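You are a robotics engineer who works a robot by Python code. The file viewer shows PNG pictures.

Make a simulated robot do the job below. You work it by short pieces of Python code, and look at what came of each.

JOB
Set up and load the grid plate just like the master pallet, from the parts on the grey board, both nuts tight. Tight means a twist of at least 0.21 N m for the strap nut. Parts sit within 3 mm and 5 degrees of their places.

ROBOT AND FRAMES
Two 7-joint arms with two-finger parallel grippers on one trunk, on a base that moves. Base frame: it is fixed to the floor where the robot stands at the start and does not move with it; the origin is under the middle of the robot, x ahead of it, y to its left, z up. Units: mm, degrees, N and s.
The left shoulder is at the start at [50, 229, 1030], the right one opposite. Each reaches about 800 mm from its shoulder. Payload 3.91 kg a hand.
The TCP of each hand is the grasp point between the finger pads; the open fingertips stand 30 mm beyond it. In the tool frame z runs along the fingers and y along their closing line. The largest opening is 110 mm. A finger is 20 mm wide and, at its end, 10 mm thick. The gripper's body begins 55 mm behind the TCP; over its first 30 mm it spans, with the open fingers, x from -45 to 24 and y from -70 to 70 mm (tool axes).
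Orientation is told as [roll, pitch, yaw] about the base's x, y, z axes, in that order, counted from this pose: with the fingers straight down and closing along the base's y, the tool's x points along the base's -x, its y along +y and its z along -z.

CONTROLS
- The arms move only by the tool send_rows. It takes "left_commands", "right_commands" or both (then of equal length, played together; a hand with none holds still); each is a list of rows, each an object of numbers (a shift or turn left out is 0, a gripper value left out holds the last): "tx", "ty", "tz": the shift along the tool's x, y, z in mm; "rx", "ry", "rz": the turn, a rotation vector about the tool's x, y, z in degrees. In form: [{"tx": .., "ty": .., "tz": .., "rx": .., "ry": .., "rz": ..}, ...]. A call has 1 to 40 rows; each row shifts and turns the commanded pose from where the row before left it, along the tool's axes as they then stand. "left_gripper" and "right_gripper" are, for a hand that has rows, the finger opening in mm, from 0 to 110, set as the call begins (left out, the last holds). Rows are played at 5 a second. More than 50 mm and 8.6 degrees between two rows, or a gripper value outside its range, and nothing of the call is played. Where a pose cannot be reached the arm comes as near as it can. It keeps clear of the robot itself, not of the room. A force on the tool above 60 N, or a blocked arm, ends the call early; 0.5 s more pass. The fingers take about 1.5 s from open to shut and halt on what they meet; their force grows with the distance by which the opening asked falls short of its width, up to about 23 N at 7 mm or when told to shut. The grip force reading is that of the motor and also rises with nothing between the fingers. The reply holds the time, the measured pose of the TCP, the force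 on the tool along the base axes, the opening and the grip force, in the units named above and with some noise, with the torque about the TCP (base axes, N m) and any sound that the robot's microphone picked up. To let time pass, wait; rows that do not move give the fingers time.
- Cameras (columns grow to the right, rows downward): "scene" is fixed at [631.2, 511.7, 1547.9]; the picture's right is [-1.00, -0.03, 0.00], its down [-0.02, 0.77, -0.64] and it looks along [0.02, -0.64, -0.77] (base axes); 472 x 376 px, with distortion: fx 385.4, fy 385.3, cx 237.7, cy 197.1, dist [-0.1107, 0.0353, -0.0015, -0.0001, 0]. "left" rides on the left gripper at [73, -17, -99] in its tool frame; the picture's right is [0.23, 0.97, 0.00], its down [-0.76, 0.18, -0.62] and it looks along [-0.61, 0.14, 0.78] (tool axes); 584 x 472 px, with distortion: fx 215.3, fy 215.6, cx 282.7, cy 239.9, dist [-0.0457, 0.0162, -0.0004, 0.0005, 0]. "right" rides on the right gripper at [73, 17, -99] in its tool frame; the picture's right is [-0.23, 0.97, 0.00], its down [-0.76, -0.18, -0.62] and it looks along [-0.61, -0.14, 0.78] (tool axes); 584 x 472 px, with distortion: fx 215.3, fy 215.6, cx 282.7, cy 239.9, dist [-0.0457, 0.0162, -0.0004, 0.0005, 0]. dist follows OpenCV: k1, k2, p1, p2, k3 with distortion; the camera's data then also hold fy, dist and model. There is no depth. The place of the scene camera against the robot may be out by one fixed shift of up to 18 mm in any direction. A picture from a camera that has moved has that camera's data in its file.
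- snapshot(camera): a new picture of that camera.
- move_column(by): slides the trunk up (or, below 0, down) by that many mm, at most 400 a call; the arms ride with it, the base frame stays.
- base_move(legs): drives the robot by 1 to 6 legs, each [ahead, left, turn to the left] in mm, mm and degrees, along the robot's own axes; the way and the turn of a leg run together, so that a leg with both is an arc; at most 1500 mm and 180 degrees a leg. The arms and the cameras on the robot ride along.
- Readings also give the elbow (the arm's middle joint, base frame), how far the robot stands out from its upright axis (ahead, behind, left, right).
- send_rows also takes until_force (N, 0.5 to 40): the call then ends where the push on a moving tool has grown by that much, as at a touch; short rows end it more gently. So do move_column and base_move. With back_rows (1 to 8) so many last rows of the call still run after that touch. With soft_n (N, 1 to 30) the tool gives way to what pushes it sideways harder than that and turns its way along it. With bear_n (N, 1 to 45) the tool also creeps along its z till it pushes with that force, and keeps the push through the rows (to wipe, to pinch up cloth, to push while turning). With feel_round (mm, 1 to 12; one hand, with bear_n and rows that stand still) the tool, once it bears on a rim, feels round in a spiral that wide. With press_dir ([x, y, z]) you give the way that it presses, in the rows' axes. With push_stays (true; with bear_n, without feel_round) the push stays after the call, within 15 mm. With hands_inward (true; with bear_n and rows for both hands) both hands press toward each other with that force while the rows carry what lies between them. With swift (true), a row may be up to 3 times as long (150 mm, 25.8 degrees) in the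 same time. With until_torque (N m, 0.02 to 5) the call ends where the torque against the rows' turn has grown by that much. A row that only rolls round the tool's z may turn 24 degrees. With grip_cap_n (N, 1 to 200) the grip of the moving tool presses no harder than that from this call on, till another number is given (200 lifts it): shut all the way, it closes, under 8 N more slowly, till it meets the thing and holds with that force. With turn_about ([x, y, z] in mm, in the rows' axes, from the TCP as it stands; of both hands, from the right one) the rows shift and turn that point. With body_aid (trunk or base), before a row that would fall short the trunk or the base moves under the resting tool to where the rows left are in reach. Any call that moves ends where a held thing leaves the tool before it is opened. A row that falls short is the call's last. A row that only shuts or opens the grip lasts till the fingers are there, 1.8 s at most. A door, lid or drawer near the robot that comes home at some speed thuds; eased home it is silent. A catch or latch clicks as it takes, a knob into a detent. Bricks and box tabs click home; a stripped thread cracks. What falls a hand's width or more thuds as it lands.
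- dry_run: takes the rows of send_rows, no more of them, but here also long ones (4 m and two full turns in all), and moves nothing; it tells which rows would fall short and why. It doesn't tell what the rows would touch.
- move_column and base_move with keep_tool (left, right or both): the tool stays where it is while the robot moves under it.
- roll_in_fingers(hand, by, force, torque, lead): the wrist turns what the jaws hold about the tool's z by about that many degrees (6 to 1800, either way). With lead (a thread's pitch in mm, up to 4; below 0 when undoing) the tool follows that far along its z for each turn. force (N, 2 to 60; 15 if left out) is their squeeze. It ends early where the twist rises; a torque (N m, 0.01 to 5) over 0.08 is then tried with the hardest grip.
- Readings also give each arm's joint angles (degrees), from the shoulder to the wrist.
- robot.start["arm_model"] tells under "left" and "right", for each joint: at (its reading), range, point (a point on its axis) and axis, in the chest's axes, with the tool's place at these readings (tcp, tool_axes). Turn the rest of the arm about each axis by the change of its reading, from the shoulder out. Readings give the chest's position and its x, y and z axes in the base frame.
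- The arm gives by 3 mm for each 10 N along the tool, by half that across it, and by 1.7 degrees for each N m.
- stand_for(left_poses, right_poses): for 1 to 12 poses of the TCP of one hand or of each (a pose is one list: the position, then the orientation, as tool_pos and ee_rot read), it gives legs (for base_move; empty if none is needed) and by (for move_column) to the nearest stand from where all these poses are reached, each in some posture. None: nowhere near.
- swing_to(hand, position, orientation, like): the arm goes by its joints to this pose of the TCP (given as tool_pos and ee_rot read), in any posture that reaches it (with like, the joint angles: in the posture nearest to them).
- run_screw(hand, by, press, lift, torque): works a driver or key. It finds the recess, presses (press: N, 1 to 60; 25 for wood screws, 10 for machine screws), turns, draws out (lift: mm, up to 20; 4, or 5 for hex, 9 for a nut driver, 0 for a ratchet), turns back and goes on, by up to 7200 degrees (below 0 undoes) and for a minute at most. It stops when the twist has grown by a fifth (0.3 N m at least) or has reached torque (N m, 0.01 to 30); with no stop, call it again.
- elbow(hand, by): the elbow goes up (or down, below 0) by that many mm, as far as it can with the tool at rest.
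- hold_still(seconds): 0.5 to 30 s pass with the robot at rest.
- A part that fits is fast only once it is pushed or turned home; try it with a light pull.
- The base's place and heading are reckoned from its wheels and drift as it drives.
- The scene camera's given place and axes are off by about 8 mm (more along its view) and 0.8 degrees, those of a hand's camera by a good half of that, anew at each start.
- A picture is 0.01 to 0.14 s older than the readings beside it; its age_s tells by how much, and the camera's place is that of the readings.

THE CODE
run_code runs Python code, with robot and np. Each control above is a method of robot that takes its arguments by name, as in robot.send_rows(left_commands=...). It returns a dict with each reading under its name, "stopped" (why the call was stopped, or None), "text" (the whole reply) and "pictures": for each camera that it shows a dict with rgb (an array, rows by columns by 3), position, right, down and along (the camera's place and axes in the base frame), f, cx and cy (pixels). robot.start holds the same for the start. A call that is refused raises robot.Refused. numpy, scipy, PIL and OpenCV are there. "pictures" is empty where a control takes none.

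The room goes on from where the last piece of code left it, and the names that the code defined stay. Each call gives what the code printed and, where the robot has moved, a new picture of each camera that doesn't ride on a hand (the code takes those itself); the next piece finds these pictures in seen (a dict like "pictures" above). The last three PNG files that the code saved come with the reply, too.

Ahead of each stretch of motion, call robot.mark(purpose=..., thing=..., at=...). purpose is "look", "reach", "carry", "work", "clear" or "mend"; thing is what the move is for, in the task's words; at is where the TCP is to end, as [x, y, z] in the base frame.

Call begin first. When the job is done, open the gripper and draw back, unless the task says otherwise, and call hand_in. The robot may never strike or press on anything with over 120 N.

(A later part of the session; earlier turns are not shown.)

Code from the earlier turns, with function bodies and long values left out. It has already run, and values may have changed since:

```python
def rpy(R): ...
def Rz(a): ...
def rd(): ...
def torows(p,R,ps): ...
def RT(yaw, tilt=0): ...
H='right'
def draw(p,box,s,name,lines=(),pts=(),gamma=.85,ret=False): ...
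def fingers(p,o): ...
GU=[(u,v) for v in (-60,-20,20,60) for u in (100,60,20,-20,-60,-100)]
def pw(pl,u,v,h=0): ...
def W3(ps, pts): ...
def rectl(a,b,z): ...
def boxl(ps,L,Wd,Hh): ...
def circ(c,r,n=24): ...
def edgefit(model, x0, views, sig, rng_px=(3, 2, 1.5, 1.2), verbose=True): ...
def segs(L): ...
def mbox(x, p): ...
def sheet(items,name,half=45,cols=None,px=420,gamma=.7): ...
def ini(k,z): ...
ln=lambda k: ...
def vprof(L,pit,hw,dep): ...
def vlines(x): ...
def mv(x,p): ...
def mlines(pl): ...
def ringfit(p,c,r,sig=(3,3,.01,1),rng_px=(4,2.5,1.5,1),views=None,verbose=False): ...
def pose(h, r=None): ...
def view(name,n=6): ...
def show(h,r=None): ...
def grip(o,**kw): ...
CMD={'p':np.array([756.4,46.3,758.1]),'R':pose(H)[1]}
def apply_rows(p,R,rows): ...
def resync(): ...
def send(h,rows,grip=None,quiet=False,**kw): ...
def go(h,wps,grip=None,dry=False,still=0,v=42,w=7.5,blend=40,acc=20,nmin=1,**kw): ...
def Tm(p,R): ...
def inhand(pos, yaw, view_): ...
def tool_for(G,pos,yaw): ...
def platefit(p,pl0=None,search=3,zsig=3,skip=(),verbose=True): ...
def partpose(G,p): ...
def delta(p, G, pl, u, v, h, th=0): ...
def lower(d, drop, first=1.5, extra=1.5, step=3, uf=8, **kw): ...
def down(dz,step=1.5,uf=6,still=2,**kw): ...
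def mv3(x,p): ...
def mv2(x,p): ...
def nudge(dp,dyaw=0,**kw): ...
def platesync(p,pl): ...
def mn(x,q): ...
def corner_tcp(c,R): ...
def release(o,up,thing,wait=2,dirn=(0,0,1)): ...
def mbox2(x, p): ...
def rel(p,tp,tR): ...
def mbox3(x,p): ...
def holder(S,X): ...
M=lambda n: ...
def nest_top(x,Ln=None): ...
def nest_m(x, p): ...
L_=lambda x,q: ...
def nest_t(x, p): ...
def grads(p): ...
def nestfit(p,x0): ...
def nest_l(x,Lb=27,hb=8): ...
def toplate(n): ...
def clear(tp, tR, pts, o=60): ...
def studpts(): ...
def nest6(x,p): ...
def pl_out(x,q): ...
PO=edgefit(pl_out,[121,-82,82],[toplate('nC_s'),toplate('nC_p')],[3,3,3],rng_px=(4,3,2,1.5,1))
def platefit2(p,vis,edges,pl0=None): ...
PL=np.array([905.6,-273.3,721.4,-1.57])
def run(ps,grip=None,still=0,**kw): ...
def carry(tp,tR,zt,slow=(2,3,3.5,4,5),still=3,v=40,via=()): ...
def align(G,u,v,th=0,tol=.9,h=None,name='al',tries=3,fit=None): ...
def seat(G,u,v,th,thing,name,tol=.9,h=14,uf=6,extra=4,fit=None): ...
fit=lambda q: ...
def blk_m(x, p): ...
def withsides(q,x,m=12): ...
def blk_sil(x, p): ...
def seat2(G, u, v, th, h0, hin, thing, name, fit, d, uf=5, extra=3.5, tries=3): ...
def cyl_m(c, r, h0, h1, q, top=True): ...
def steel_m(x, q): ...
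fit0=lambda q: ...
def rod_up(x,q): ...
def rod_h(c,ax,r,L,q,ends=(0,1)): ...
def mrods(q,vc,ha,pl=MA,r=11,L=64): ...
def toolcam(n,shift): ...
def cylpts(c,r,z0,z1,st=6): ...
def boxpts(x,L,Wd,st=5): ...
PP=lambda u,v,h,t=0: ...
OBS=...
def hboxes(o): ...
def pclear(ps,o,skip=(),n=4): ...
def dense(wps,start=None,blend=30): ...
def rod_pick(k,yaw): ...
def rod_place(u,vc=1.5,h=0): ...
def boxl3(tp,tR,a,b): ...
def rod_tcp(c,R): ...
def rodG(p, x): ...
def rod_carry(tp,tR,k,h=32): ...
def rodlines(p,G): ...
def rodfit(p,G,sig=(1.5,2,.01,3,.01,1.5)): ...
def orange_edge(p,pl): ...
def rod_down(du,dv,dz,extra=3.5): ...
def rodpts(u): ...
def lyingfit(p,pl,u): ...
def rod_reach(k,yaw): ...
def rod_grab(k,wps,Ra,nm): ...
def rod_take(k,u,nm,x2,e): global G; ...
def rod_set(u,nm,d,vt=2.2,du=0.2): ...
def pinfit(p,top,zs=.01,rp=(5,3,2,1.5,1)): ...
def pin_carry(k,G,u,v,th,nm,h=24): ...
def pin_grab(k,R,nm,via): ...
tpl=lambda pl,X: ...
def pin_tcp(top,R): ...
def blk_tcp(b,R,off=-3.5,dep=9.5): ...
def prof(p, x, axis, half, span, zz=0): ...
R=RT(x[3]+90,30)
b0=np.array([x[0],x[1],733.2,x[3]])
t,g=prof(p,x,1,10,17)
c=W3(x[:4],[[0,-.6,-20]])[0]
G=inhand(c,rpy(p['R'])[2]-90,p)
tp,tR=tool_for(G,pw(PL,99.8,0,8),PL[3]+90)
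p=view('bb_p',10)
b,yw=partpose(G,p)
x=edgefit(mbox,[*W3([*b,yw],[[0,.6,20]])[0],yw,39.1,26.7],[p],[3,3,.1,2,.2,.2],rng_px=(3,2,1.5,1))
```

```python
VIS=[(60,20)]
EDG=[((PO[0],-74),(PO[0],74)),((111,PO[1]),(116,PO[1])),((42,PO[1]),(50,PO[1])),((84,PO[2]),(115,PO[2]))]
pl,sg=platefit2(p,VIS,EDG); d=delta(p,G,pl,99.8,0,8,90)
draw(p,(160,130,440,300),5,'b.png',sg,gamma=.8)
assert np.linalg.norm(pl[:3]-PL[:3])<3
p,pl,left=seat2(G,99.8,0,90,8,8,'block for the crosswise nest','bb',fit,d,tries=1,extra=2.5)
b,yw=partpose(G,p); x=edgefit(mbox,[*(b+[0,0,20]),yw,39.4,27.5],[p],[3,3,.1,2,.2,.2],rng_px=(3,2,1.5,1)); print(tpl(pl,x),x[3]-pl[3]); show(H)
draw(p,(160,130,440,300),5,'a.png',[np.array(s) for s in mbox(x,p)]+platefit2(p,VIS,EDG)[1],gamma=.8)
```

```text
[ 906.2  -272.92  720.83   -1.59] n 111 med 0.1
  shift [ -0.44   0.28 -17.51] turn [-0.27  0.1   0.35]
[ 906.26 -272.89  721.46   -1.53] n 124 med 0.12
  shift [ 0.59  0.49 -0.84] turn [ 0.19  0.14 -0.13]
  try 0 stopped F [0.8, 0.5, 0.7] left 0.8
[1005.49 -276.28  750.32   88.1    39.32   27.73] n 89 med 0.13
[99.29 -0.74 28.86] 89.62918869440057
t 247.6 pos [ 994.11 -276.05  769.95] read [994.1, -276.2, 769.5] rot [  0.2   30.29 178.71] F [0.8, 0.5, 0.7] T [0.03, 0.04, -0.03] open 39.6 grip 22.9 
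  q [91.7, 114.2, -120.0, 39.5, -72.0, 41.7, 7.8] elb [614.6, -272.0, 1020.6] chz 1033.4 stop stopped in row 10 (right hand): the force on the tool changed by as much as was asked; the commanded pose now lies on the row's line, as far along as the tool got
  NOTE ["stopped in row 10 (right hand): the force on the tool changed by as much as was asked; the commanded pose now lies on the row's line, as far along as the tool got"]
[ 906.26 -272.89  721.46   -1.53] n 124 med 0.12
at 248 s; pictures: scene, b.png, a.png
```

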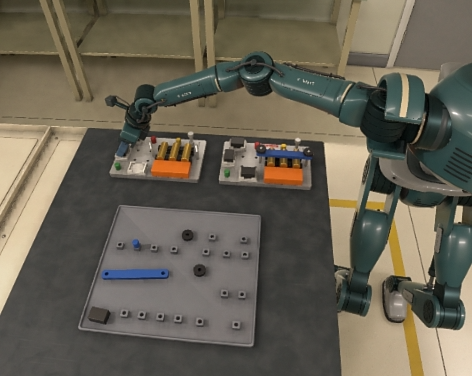

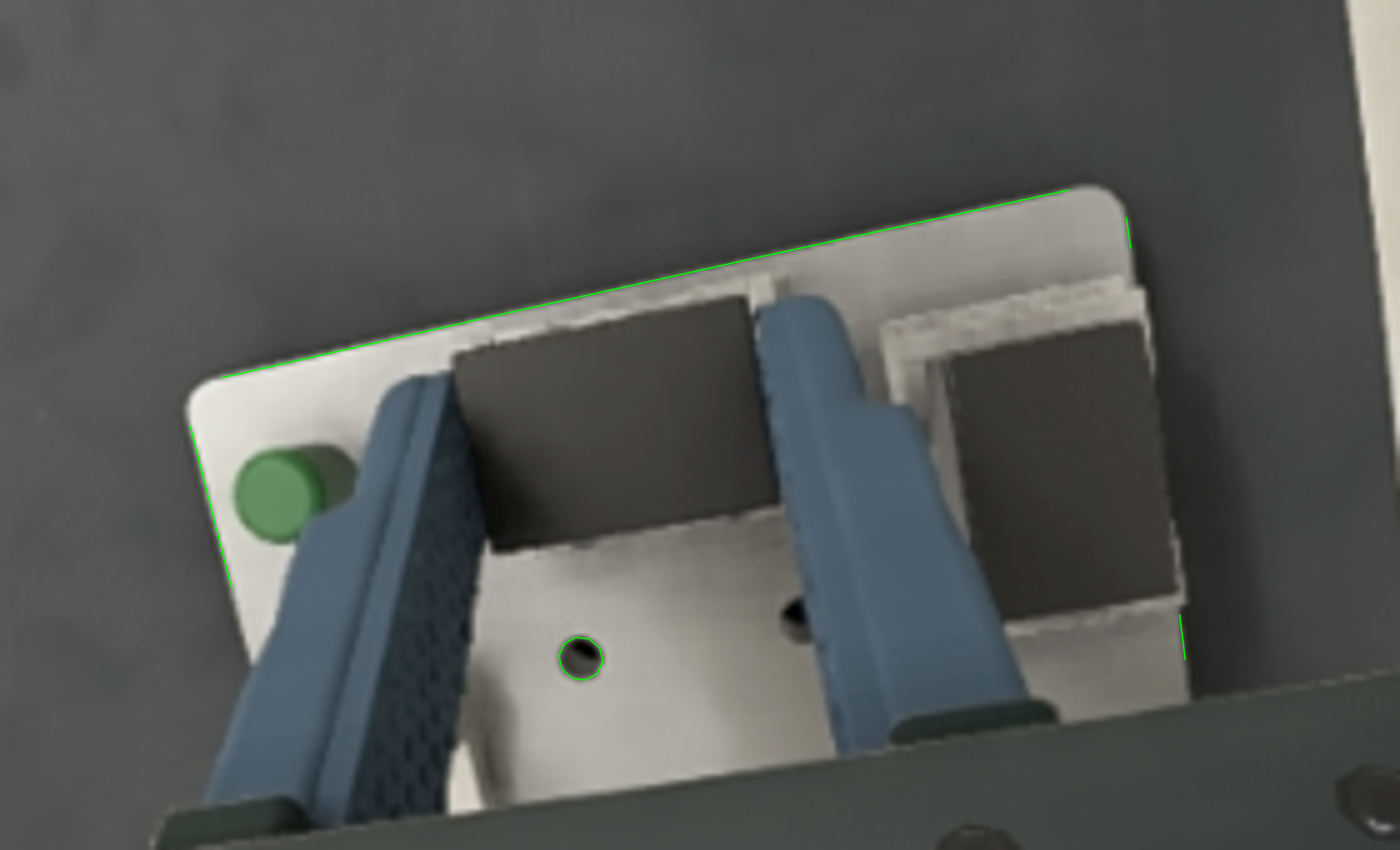

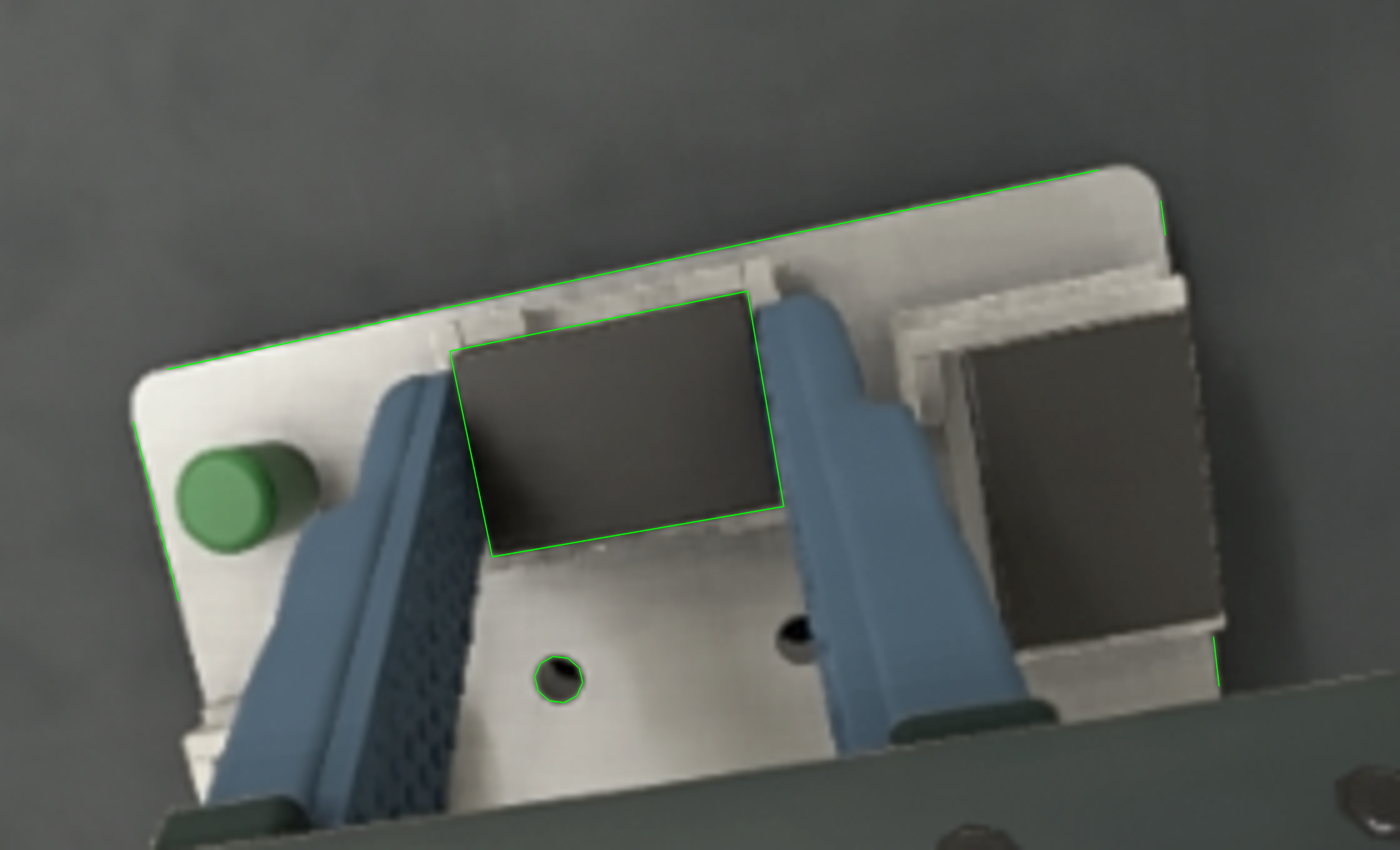

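```python
release(47,30,'block for the crosswise nest')
p=view('bb_r',10); pl=fit(p)
x=edgefit(mbox,[*pw(pl,99.6,-.3,28),pl[3]+90,39.4,27.5],[p],[3,3,2,2,.1,.1],rng_px=(3,2,1.5,1)); print('block B',tpl(pl,x),x[3]-pl[3])
draw(p,(160,130,440,300),4,'a.png',[np.array(s) for s in mbox(x,p)],gamma=.8)
OBS['blkB']=boxpts([*pw(PL,100,0,28),PL[3]+90],40,28)
BC=np.array([938.5,231,733,-7.7])
r=rd(); print(r['text'])
for tilt in (32,36,40,44):
    R=RT(BC[3]+180,tilt); tp=blk_tcp(BC,R,off=-7,dep=10.5)
    print(tilt,tp,robot.dry_run(right_commands=torows(CMD['p'],CMD['R'],[(tp+[0,0,60],R),(tp,R)]))['text'])
```

```text
[ 907.18 -273.79  721.69   -1.63] n 107 med 0.01
[1006.39 -276.66  750.42   87.89   39.38   27.54] n 73 med 0.12
block B [99.25 -0.06 28.73] 89.51433226868288
clock: 249.3
left_tool_pos: [-32.6, 330.1, 1019.0]
left_ee_rot: [0.0, 0.4, 97.2]
left_force: [0.4, -0.4, -0.7]
left_wrist_torque: [0.06, 0.0, 0.02]
left_opening: 110.3
left_finger_force: 0.0
left_joint angles: [114.5, 43.3, -91.2, 95.9, 110.0, -103.6, 69.9]
left_elbow: [-280.9, 179.4, 1132.9]
right_tool_pos: [995.4, -275.9, 798.4]
right_ee_rot: [0.2, 30.2, 178.7]
right_force: [-0.1, 0.0, 0.3]
right_wrist_torque: [0.0, 0.01, -0.03]
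right_opening: 46.4
right_finger_force: 0.0
right_joint angles: [84.8, 115.4, -112.1, 41.8, -72.7, 44.3, 8.9]
right_elbow: [607.6, -281.7, 1035.8]
right joints allow a turn about the tool's z of: [170.0, -180.0]
trunk travel left (down, up): [-254.0, 249.0]
robot x, y, heading: [104.9, -144.0, 82.1]
stands out: [499.0, 295.0, 490.0, 931.0]
chest position: [105.1, -143.1, 1033.4]
chest axes: [[0.1376, 0.9905, 0.0], [-0.9905, 0.1376, 0.0], [0.0, 0.0, 1.0]]
stops so far: 1
32 [924.21 232.93 753.24] right hand would fall short: row 1, 2 (row 1: the arm is stretched; short by 4.0 mm and 0.0 degrees; the last pose is in reach with the trunk moved by -100.0 mm; with body_aid the robot looks for a place from which the rows are in reach)
36 [922.11 233.22 752.65] right hand would fall short: row 2 (row 2: the arm is stretched; short by 15.0 mm and 0.0 degrees; the last pose is in reach with the trunk moved by -50.0 mm; with body_aid the robot looks for a place from which the rows are in reach)
40 [920.04 233.5  751.91] every row is in reach
44 [918.04 233.77 751.03] every row is in reach
at 249 s; pictures: scene, a.png
```

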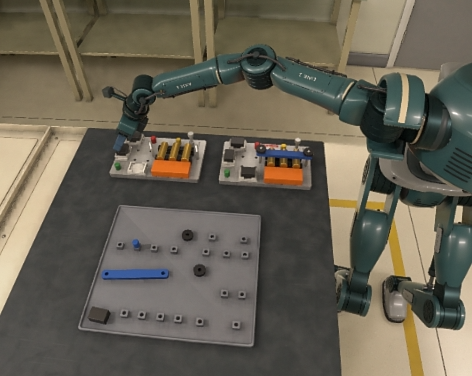

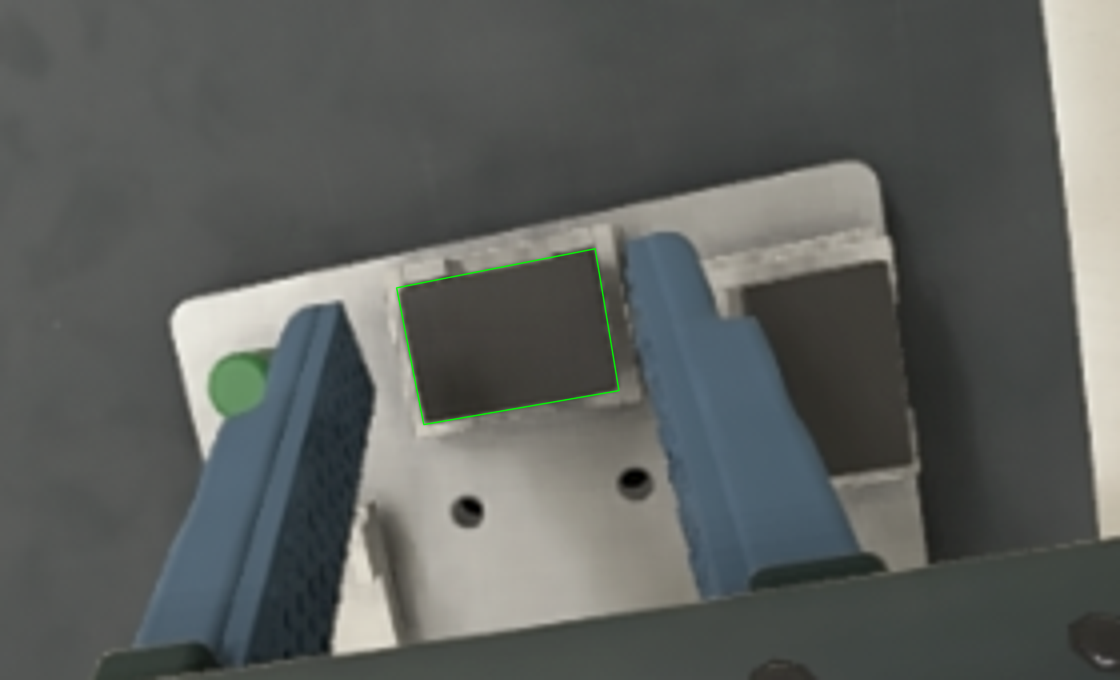

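```python
for tilt in (42,44):
    R=RT(BC[3]+180,tilt); tp=blk_tcp(BC,R,off=-6,dep=11)
    wps=[(np.array([*CMD['p'][:2],825]),CMD['R']),(tp+[-12,0,62],R),(tp+[0,0,22],R)]
    print(tilt,tp,pclear(dense(wps+[(tp,R)],blend=25),44,['blkC'])); go(H,wps+[(tp+[3,3,-1],R)],dry=True,blend=25)
    Gt=np.linalg.inv(Tm(tp,R))@Tm(BC[:3]-[0,0,20],Rz(BC[3]))
    t2,R2=tool_for(Gt,pw(PL,40,60,8),PL[3]); print(t2,rpy(R2),pclear([(t2+[0,0,z],R2) for z in range(0,70,5)],35,['blkC'],n=6))
```

```text
42 [920.03 233.5  750.99] [('table', (8.1, 5)), ('blkB', (27.6, 5)), ('n1', (29.3, 4)), ('n2', (39.5, 5))]
16 every row is in reach
[ 928.59 -213.91  767.39] [  0.    42.   178.43] [('n3', (1.5, 5)), ('rod2', (20.9, 1)), ('stud1', (23.5, 2)), ('table', (24.6, 4)), ('flats', (26.3, 2)), ('orange', (26.4, 3))]
44 [919.03 233.63 750.53] [('table', (8.1, 5)), ('blkB', (27.6, 5)), ('n1', (29.3, 4)), ('n2', (39.5, 5))]
16 every row is in reach
[ 927.59 -213.88  766.93] [  0.    44.   178.43] [('n3', (1.6, 5)), ('rod2', (17.9, 1)), ('stud1', (23.5, 2)), ('table', (24.6, 4)), ('flats', (25.2, 2)), ('rod3', (25.2, 2))]
at 249 s; pictures: scene
```

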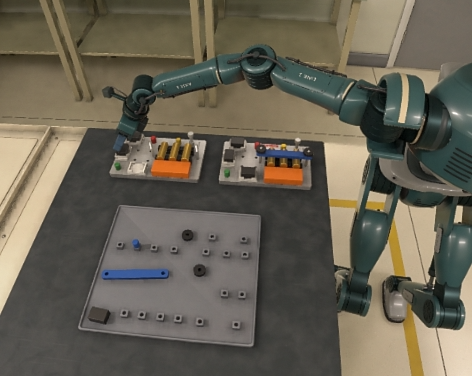

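```python
R=RT(BC[3]+180,43); tp=blk_tcp(BC,R,off=-6,dep=11)
wps=[(np.array([*CMD['p'][:2],825]),CMD['R']),(tp+[-12,0,62],R),(tp+[0,0,22],R)]
robot.mark(purpose='reach',thing='third block',at=tp)
go(H,wps,grip=42,still=2,blend=25)
p=view('bc_h',10)
x=edgefit(blk_m,[*BC,39.2,26.7,20],[withsides(p,BC)],[5,5,1,4,.4,.4,.3],rng_px=(6,4,2.5,1.5,1))
draw(p,(190,130,400,300),6,'a.png',[np.array(s) for s in blk_m(x,withsides(p,BC))]+fingers(p,42),gamma=.8)
```

```text
t 253.1 pos [920.02 232.4  773.63] read [920.4, 233.9, 772.8] rot [ -0.25  42.86 172.16] F [-0.4, 0.6, -0.3] T [0.01, -0.04, 0.02] open 41.7 grip 0.1 
  q [68.7, 55.4, -72.4, 29.3, -138.0, 63.6, 76.5] elb [605.4, 18.0, 970.2] chz 1031.9 stop None
  err [ 0.49 -1.17  0.87] [0.2  0.11 0.03] 
[938.99 230.57 733.15  -7.55  39.18  26.92  20.  ] n 73 med 0.11
at 253 s; pictures: scene, a.png
```

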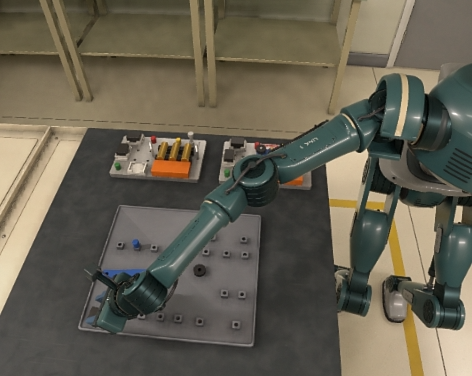

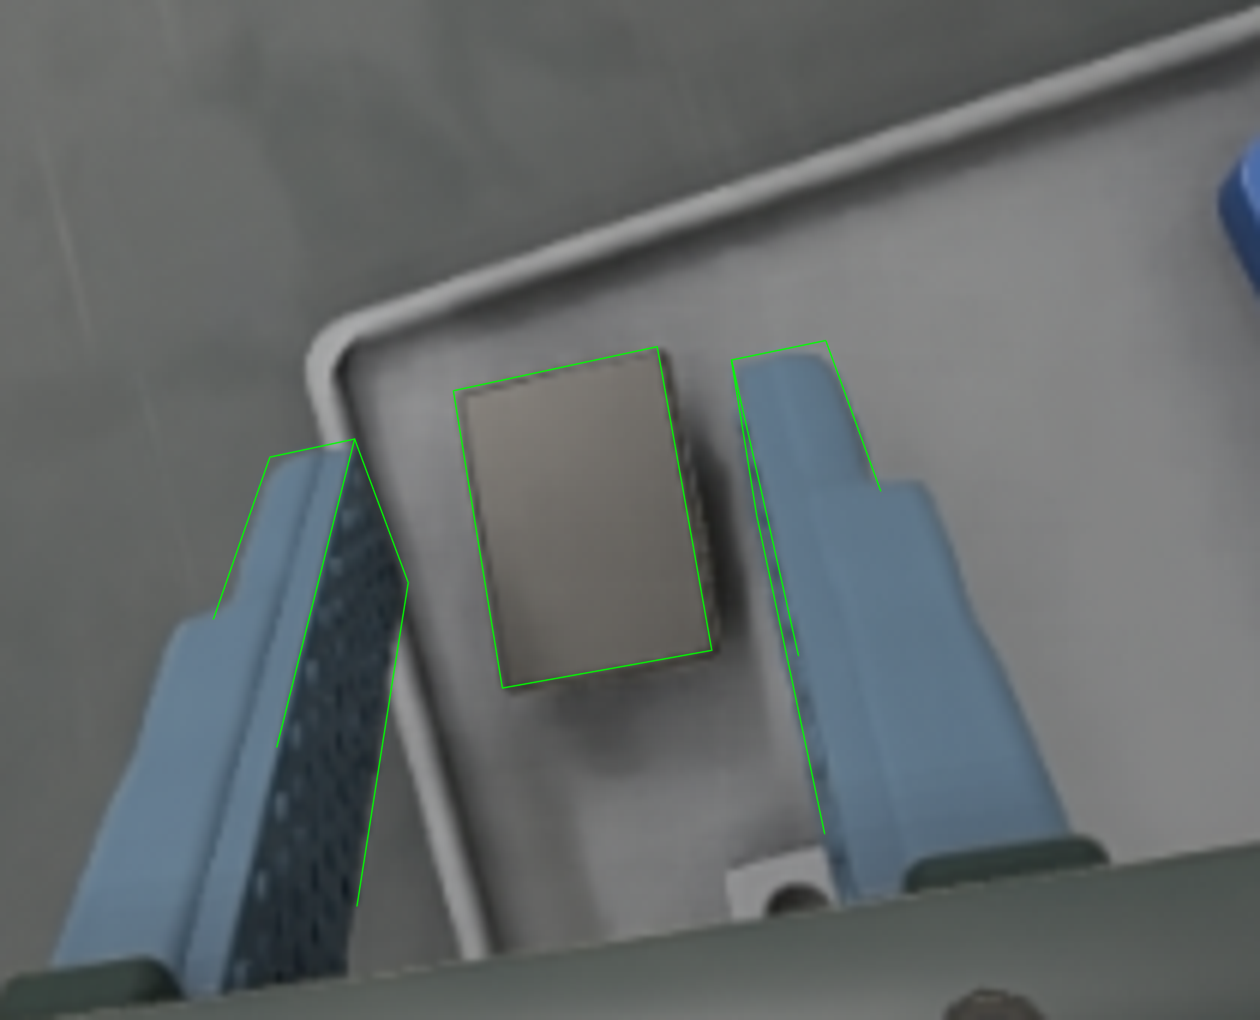

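```python
R=RT(x[3]+180,43); b0=np.array([x[0],x[1]-.4,733.2,x[3]])
go(H,[rel(p,blk_tcp(b0,R,off=-4,dep=10.5),R)],grip=36,still=2,quiet=True)
p=view('bc_g0',10); x=edgefit(mbox,[*b0,39.2,26.9],[p],[3,3,.5,2,.2,.2],rng_px=(3,2,1.5,1))
e=p['R'].T@(x[:3]-p['tcp']); print('block top in tool',e,'corner z',(p['tcp']+p['R']@[-10,0,30])[2],rpy(p['R']))
assert abs(e[1]+.3)<2.5 and 720.5<(p['tcp']+p['R']@[-10,0,30])[2]<725
grip(0); p=view('bc_g1',12); resync()
x=edgefit(mbox,[*x[:4],39.2,26.9],[p],[3,3,.5,2,.2,.2],rng_px=(3,2,1.5,1))
t,g=prof(p,x,0,8,24); print([(float(a),int(b)) for a,b in zip(t,g) if 16.9<abs(a)<22.6 and (a*2)%1==0])
print('block top in tool',p['R'].T@(x[:3]-p['tcp']),'corner z',(p['tcp']+p['R']@[-10,0,30])[2],rpy(p['R']))
draw(p,(220,150,360,280),7,'a.png',[np.array(s) for s in mbox(x,p)],gamma=.8)
```

```text
shift [  1.97   0.03 -22.17] turn [-0.2  -0.12  0.12]
[939.52 231.31 727.78  -7.72  39.23  26.79] n 86 med 0.11
block top in tool [-1.46  0.87 29.7 ] corner z 721.7411763646409 [  0.28  42.9  172.6 ]
t 254.6 pos [920.91 234.53 750.52] read [920.8, 233.5, 751.6] rot [  0.31  42.92 172.61] F [0.6, -0.6, -0.3] T [-0.01, 0.0, 0.01] open 27.7 grip 23.0 
  q [67.7, 51.1, -72.4, 21.3, -137.6, 59.4, 74.9] elb [592.1, 39.9, 961.8] chz 1031.9 stop None
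  err [-0.59  0.94 -0.06] [-0.01  0.23 -0.02] 
[939.77 232.79 727.96  -6.29  39.23  27.13] n 74 med 0.14
[(-22.5, 36), (-22.0, 39), (-21.5, 46), (-21.0, 45), (-20.5, 34), (-20.0, 35), (-19.5, 50), (-19.0, 61), (-18.5, 61), (-18.0, 62), (-17.5, 64), (-17.0, 65), (17.0, 105), (17.5, 106), (18.0, 106), (18.5, 107), (19.0, 109), (19.5, 99), (20.0, 85), (20.5, 89), (21.0, 98), (21.5, 99), (22.0, 99), (22.5, 98)]
block top in tool [-1.5  -0.86 29.4 ] corner z 721.7443398498239 [  0.31  42.92 172.61]
at 255 s; pictures: scene, a.png
```

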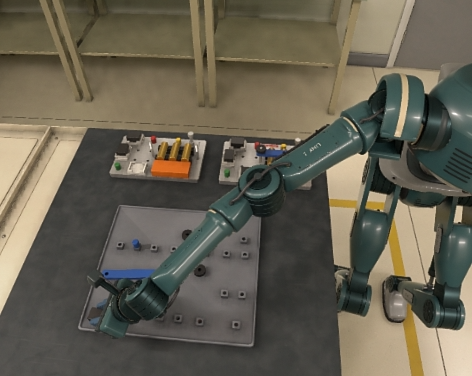

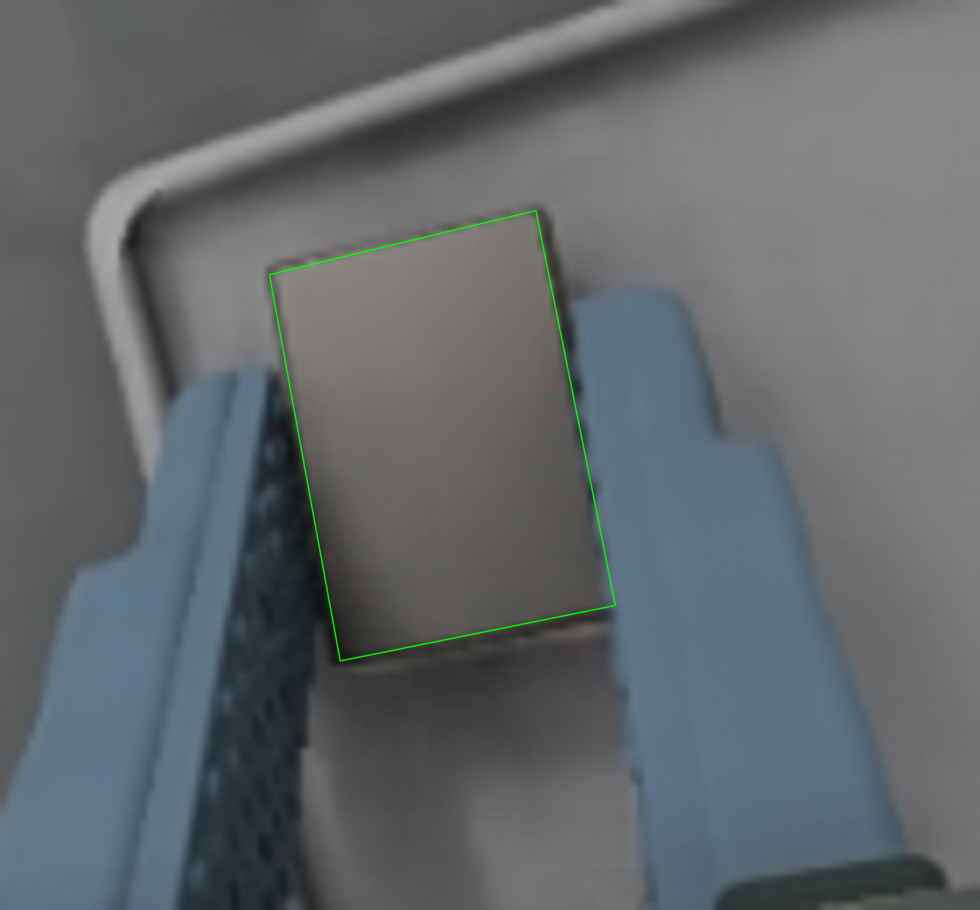

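```python
x=edgefit(mbox,[x[0]-.5,x[1],733.2,-7.4,37.7,25.9],[p],[3,3,.01,1,1,1],rng_px=(2,1.5,1))
print(p['position'])
t,g=prof(p,x,0,8,24); print([(float(a),int(b)) for a,b in zip(t,g) if 16.9<abs(a)<22.6 and (a*2)%1==0])
c=x[:3]-[0,0,20]; G=inhand(c,rpy(p['R'])[2]-180,p); print(G[:3,3]); G[1,3]=-.3
b,yw=partpose(G,p)
draw(p,(240,170,330,260),10,'a.png',[W3([*b,yw],rectl(20,14,19)),(W3([*b,yw],rectl(19,13,20)),(255,0,255))],gamma=.8)
tp,tR=tool_for(G,pw(PL,40,59.8,8),PL[3]); print(tp,rpy(tR),pclear([(tp+[0,0,z],tR) for z in range(0,70,5)],35,['blkC'],n=4))
```

```text
[938.58 232.31 733.2   -6.23  37.8   26.16] n 74 med 0.14
[907.24 219.29 871.28]
[(-22.5, 38), (-22.0, 37), (-21.5, 36), (-21.0, 42), (-20.5, 48), (-20.0, 40), (-19.5, 32), (-19.0, 43), (-18.5, 58), (-18.0, 61), (-17.5, 61), (-17.0, 63), (17.0, 106), (17.5, 106), (18.0, 108), (18.5, 107), (19.0, 92), (19.5, 85), (20.0, 94), (20.5, 99), (21.0, 99), (21.5, 99), (22.0, 98), (22.5, 98)]
[-12.38  -0.28  39.46]
[ 929.42 -214.22  766.72] [  0.31  42.92 178.43] [('n3', (0.5, 5)), ('rod2', (19.5, 1)), ('stud1', (23.3, 2)), ('table', (24.5, 4))]
at 255 s; pictures: a.png
```

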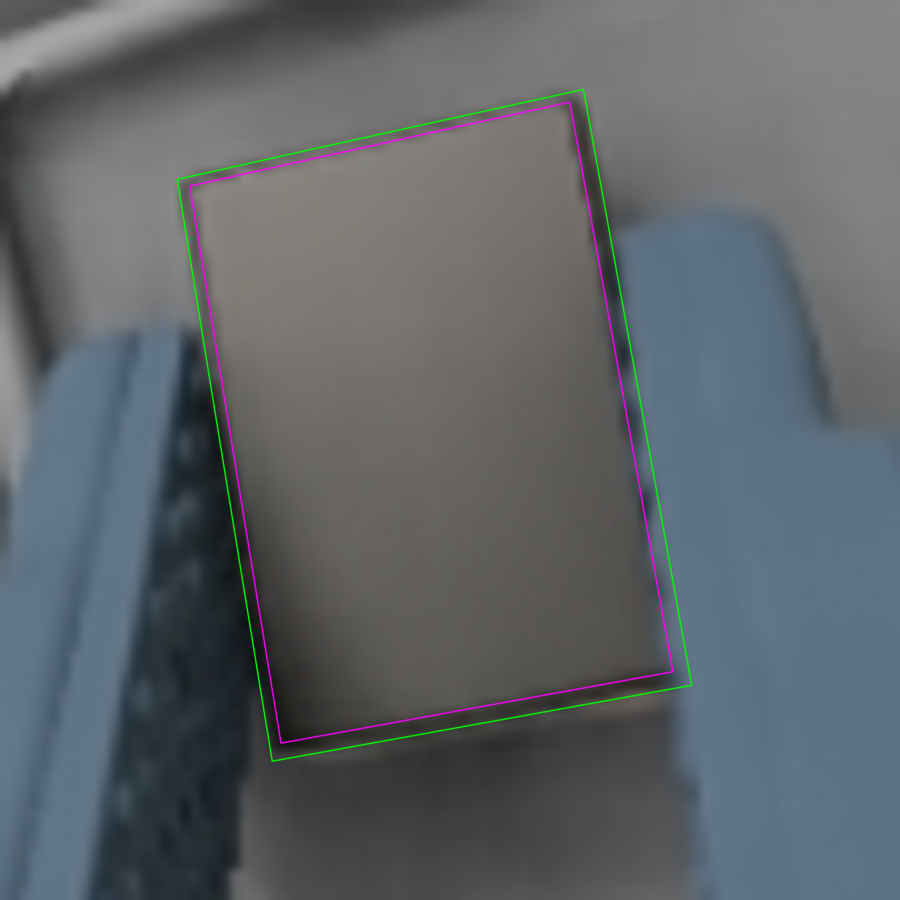

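```python
robot.mark(purpose='carry',thing='third block',at=tp)
carry(tp+[0,0,20],tR,822,slow=(3,))
p=view('bc_p',10); b,yw=partpose(G,p); print(b,yw)
draw(p,(160,110,460,300),5,'a.png',[W3([*b,yw],rectl(20,14,19))]+[circ(pw(PL,a,b_),4) for a,b_ in GU],gamma=.8)
```

```text
t 258.9 pos [ 929.22 -215.07  786.95] read [929.6, -213.0, 785.5] rot [  0.4   43.09 178.5 ] F [-0.2, -0.8, -2.3] T [0.01, 0.01, -0.03] open 27.2 grip 22.9 
  q [60.8, 125.0, -109.6, 83.6, -123.9, 22.9, 81.3] elb [582.0, -305.2, 1105.8] chz 1034.6 stop None
  err [-0.23 -0.85  0.22] [-0.07 -0.17 -0.  ] 
[ 947.13 -215.51  749.68] -1.5657053644282728
at 259 s; pictures: scene, a.png
```

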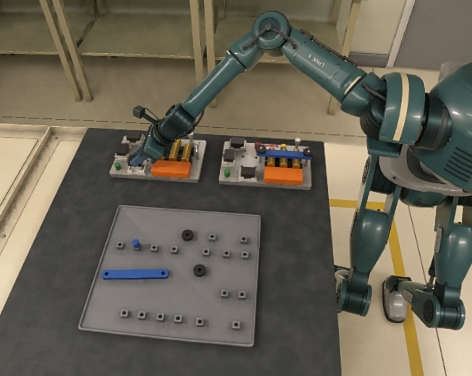

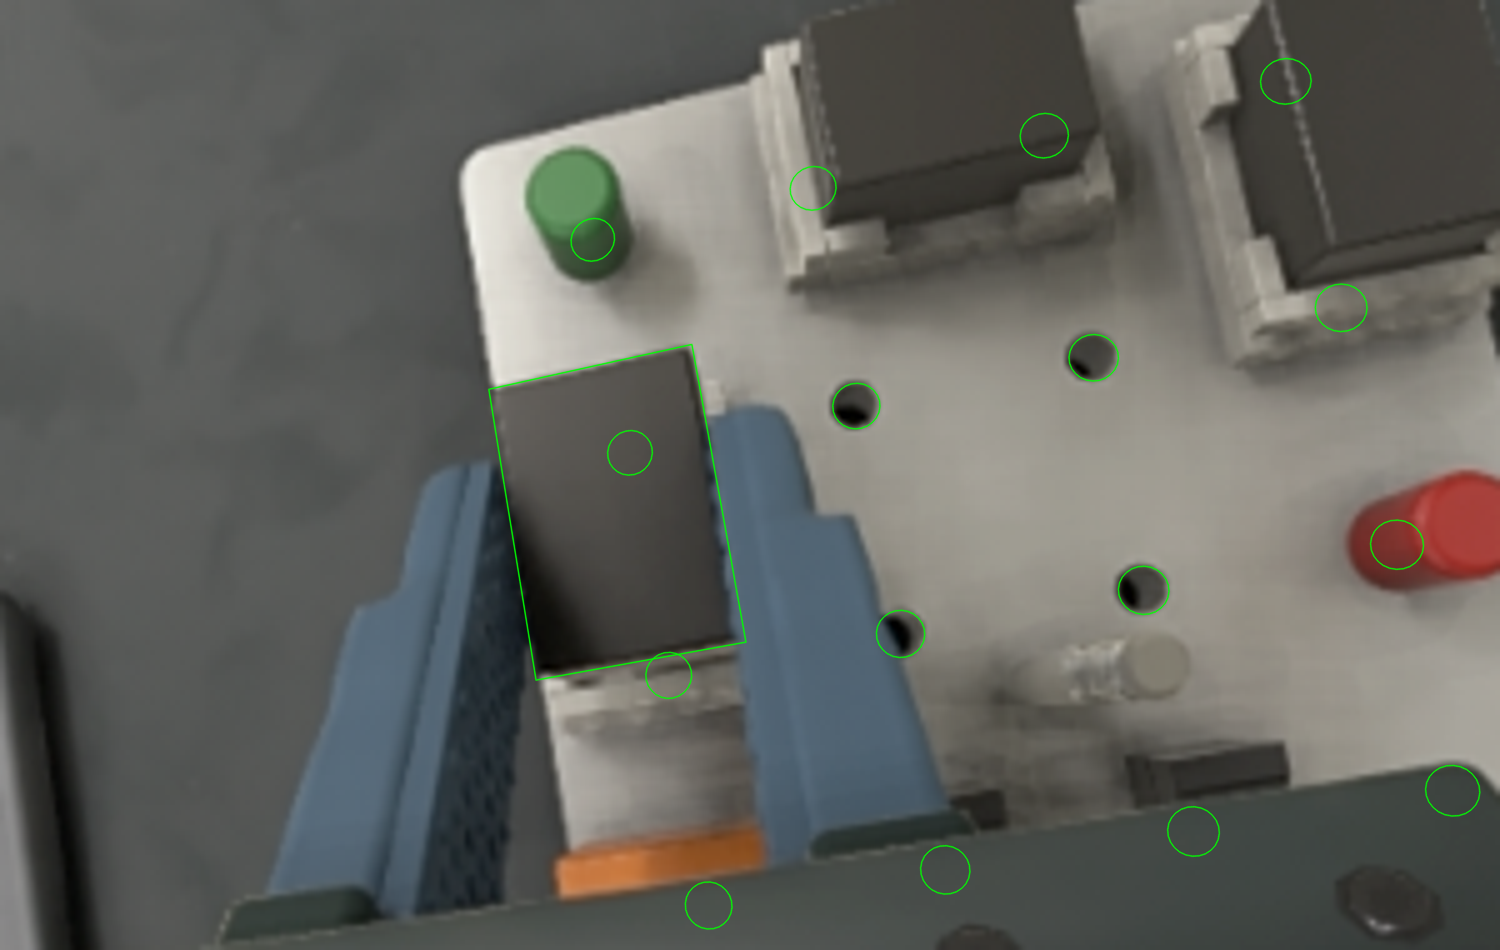

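```python
VIS=[(60,20),(60,-20),(20,-20)]
EDG=[((PO[0],36),(PO[0],74)),((88,PO[2]),(115,PO[2])),((-2,PO[2]),(12,PO[2]))]
pl,sg=platefit2(p,VIS,EDG); d=delta(p,G,pl,39.9,59.7,8,0)
assert np.linalg.norm(pl[:3]-PL[:3])<3
p,pl,left=seat2(G,39.9,59.7,0,8,8,'third block','bc',fit,d,tries=1,extra=2.5)
b,yw=partpose(G,p); print(tpl(pl,b),yw-pl[3]); show(H)
draw(p,(160,110,460,300),5,'a.png',[W3([*b,yw],rectl(20,14,19))]+platefit2(p,VIS,EDG)[1],gamma=.8)
```

```text
[ 905.96 -273.08  721.24   -1.5 ] n 65 med 0.12
  shift [  0.39   1.01 -20.38] turn [0.07 0.17 0.07]
[ 907.66 -272.41  721.35   -1.44] n 67 med 0.13
  shift [  0.31  -0.52 -10.81] turn [0.02 0.28 0.12]
[ 906.49 -273.23  721.11   -1.4 ] n 70 med 0.13
  shift [-0.39  0.63 -0.5 ] turn [0.05 0.09 0.09]
  try 0 stopped F [0.1, -0.8, -0.3] left 0.5
[40.37 59.02  8.53] -0.09314046197846237
t 261.5 pos [ 930.43 -214.8   766.93] read [930.7, -214.2, 766.7] rot [  0.37  43.01 178.55] F [0.1, -0.8, -0.3] T [0.02, -0.01, 0.01] open 27.2 grip 23.5 
  q [64.3, 123.1, -113.5, 81.7, -127.2, 22.3, 83.8] elb [586.8, -303.3, 1093.3] chz 1034.6 stop stopped in row 7 (right hand): the force on the tool changed by as much as was asked; the commanded pose now lies on the row's line, as far along as the tool got
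  NOTE ["stopped in row 7 (right hand): the force on the tool changed by as much as was asked; the commanded pose now lies on the row's line, as far along as the tool got"]
[ 906.49 -273.23  721.11   -1.4 ] n 70 med 0.13
at 262 s; pictures: scene, a.png
```

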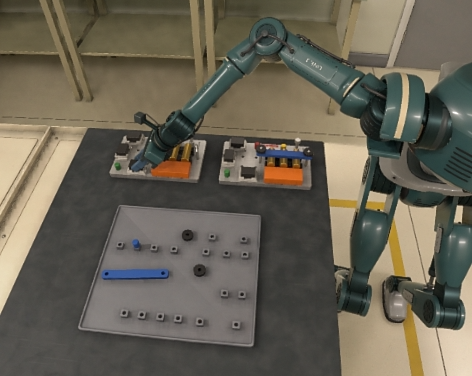

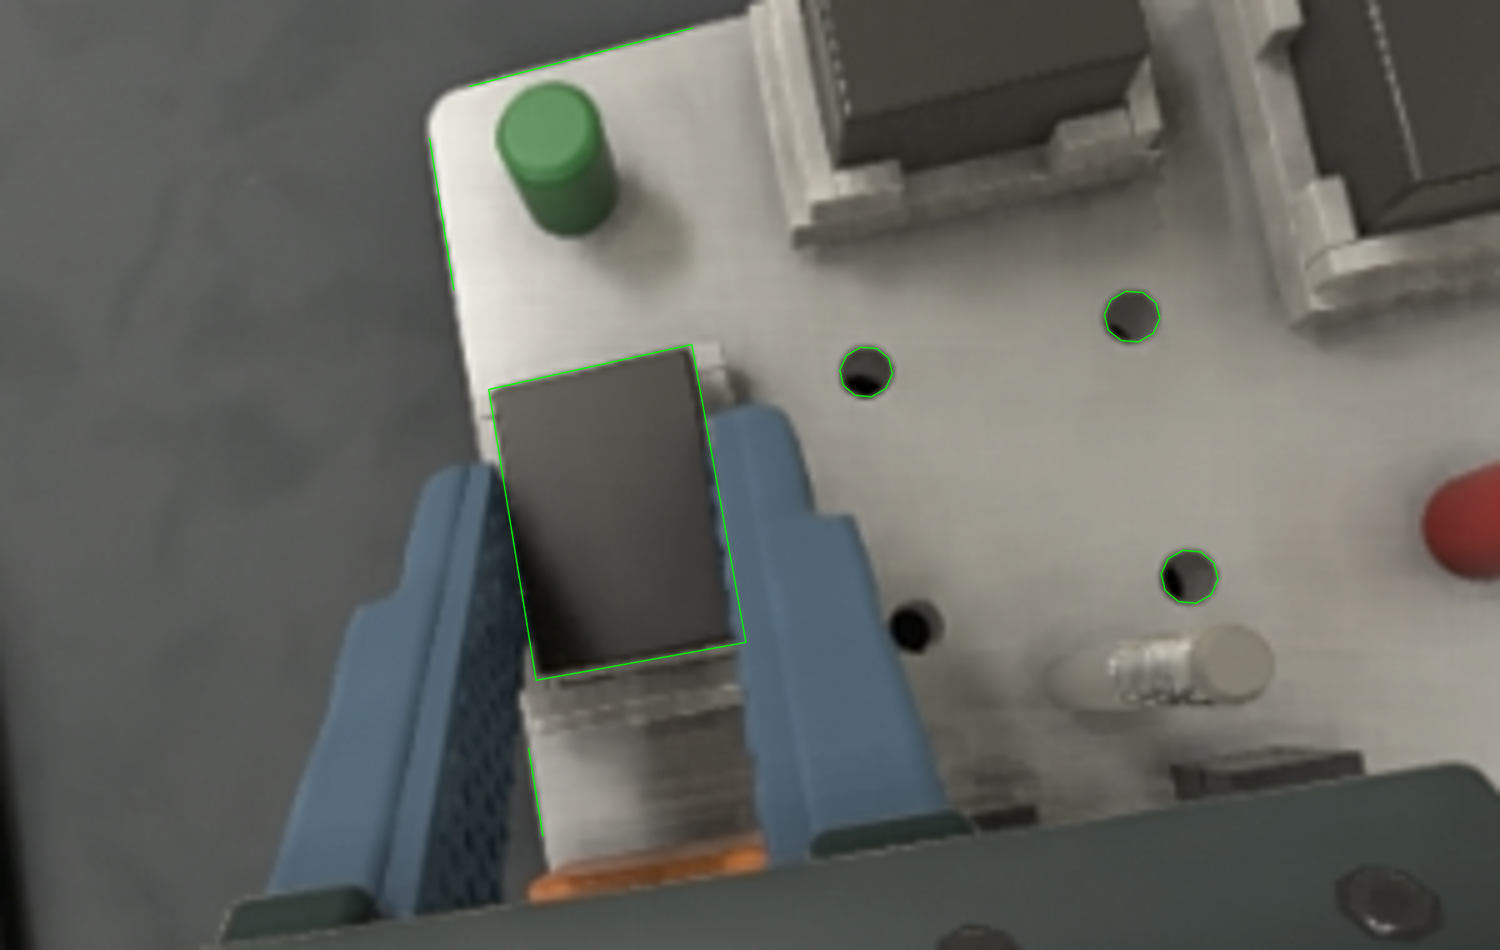

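```python
release(35,30,'third block')
p=view('bc_r',10); pl=fit(p)
x=edgefit(mbox,[*pw(pl,40,59.7,28),pl[3],39.4,27.5],[p],[3,3,.5,2,.6,.6],rng_px=(3,2,1.5,1)); print('block C',tpl(pl,x),x[3]-pl[3])
draw(p,(160,110,460,300),4,'a.png',[np.array(s) for s in mbox(x,p)],gamma=.8)
OBS['blkC']=boxpts([*pw(PL,40,60,28),PL[3]],40,28)
SP=np.array([879.9,120.3,723.2,5.45])
R=RT(SP[3]+180,0); tp=W3(SP,[[-7,0,30-7.2]])[0]
wps=[(np.array([*CMD['p'][:2],825]),CMD['R']),(tp+[0,0,62],R),(tp+[0,0,22],R)]
print(tp,pclear(dense(wps+[(tp,R)],blend=25),36)); go(H,wps+[(tp+[3,3,-1],R)],dry=True,blend=25)
Gt=np.linalg.inv(Tm(tp,R))@Tm(SP[:3]-[0,0,10],Rz(SP[3]))
t2,R2=tool_for(Gt,pw(PL,-60,0,36),PL[3]); print(t2,rpy(R2),pclear([(t2+[0,0,z],R2) for z in range(0,70,5)],30,n=6))
go(H,wps+[(tp,R),(tp+[0,0,90],R),(t2+[0,0,50],R2),(t2,R2)],dry=True,blend=25)
```

```text
[ 906.63 -274.04  722.12   -1.4 ] n 63 med 0.12
[ 948.52 -216.03  750.11   -1.6    39.29   27.61] n 67 med 0.11
block C [40.47 59.02 27.99] -0.20259444128732906
[872.93 119.64 746.  ] [('table', (2.0, 4)), ('blkC', (26.9, 5)), ('stud1', (27.8, 2)), ('blue', (34.6, 4))]
12 every row is in reach
[ 838.63 -271.46  790.2 ] [  0.     0.   178.43] [('rod2', (2.8, 4)), ('rod1', (12.6, 4)), ('flats', (16.1, 4)), ('orange', (19.1, 5)), ('rod3', (24.9, 5)), ('yellow', (32.8, 4))]
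25 every row is in reach
at 263 s; pictures: scene, a.png
```

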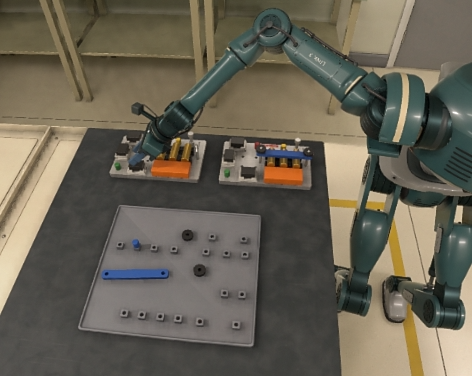

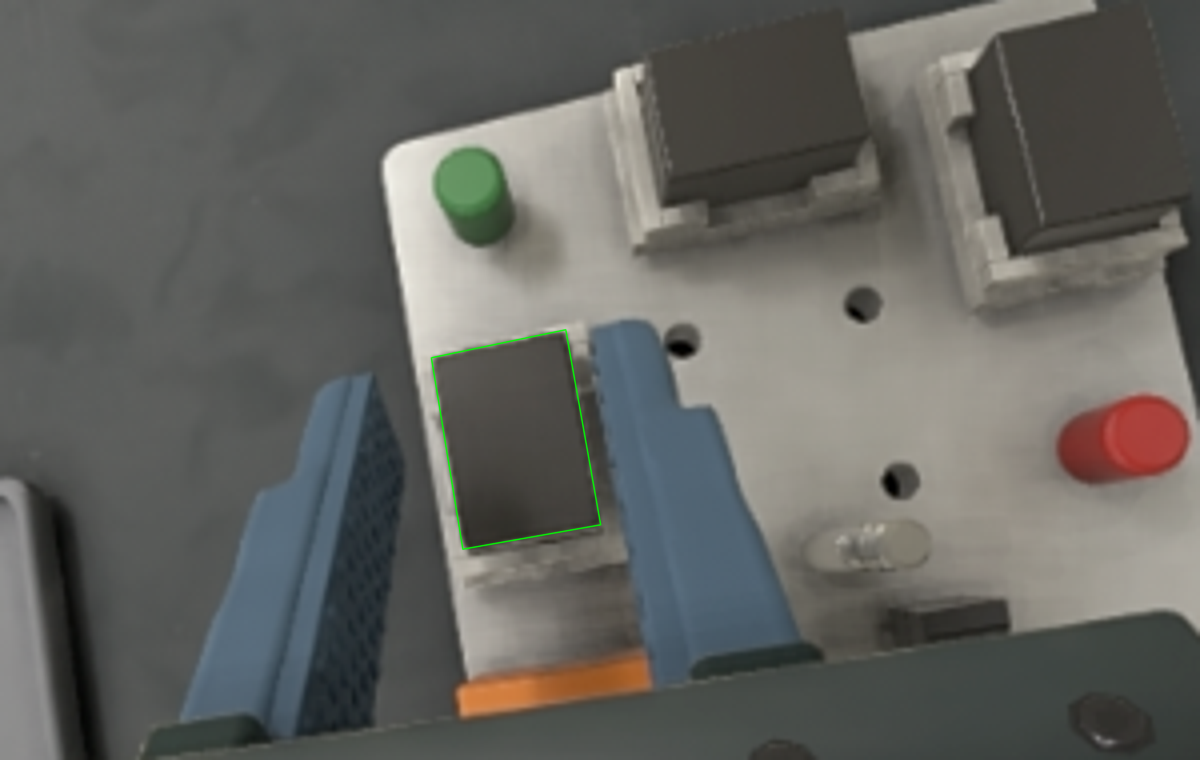

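```python
robot.mark(purpose='reach',thing='strap',at=tp)
go(H,wps,grip=36,still=2,blend=25)
p=view('st_h',10)
def strap_m(x,q,holes=(1,-1)):  # x,y,ztop,yaw,W,r,half spacing
    out=[]
    for s in holes: out+=segs(circ(W3(x[:4],[[s*x[6],0,0]])[0],x[5],12))
    for s in (-1,1): out+=segs(W3(x[:4],[[18,s*x[4]/2,0],[70,s*x[4]/2,0]]))
    return out
x=edgefit(strap_m,[*SP,21,4.4,68],[p],[4,4,.5,2,1,.3,.1],rng_px=(4,2.5,1.5,1))
draw(p,(170,20,400,310),4,'a.png',[np.array(s) for s in strap_m(x,p)]+fingers(p,36),gamma=.8)
```

```text
t 266.2 pos [873.82 119.38 766.51] read [874.0, 119.3, 766.2] rot [   0.11   -0.03 -174.77] F [0.5, 0.0, -1.8] T [0.04, -0.02, -0.01] open 35.1 grip 0.0 
  q [56.2, 72.2, -51.8, 35.6, -100.3, 85.4, 37.3] elb [640.1, -68.0, 984.6] chz 1034.6 stop None
  err [ 0.89 -0.25 -1.49] [-0.11  0.02 -0.22] 
[879.98 119.85 723.4    5.31  21.8    4.79  68.01] n 129 med 0.08
at 266 s; pictures: scene, a.png
```

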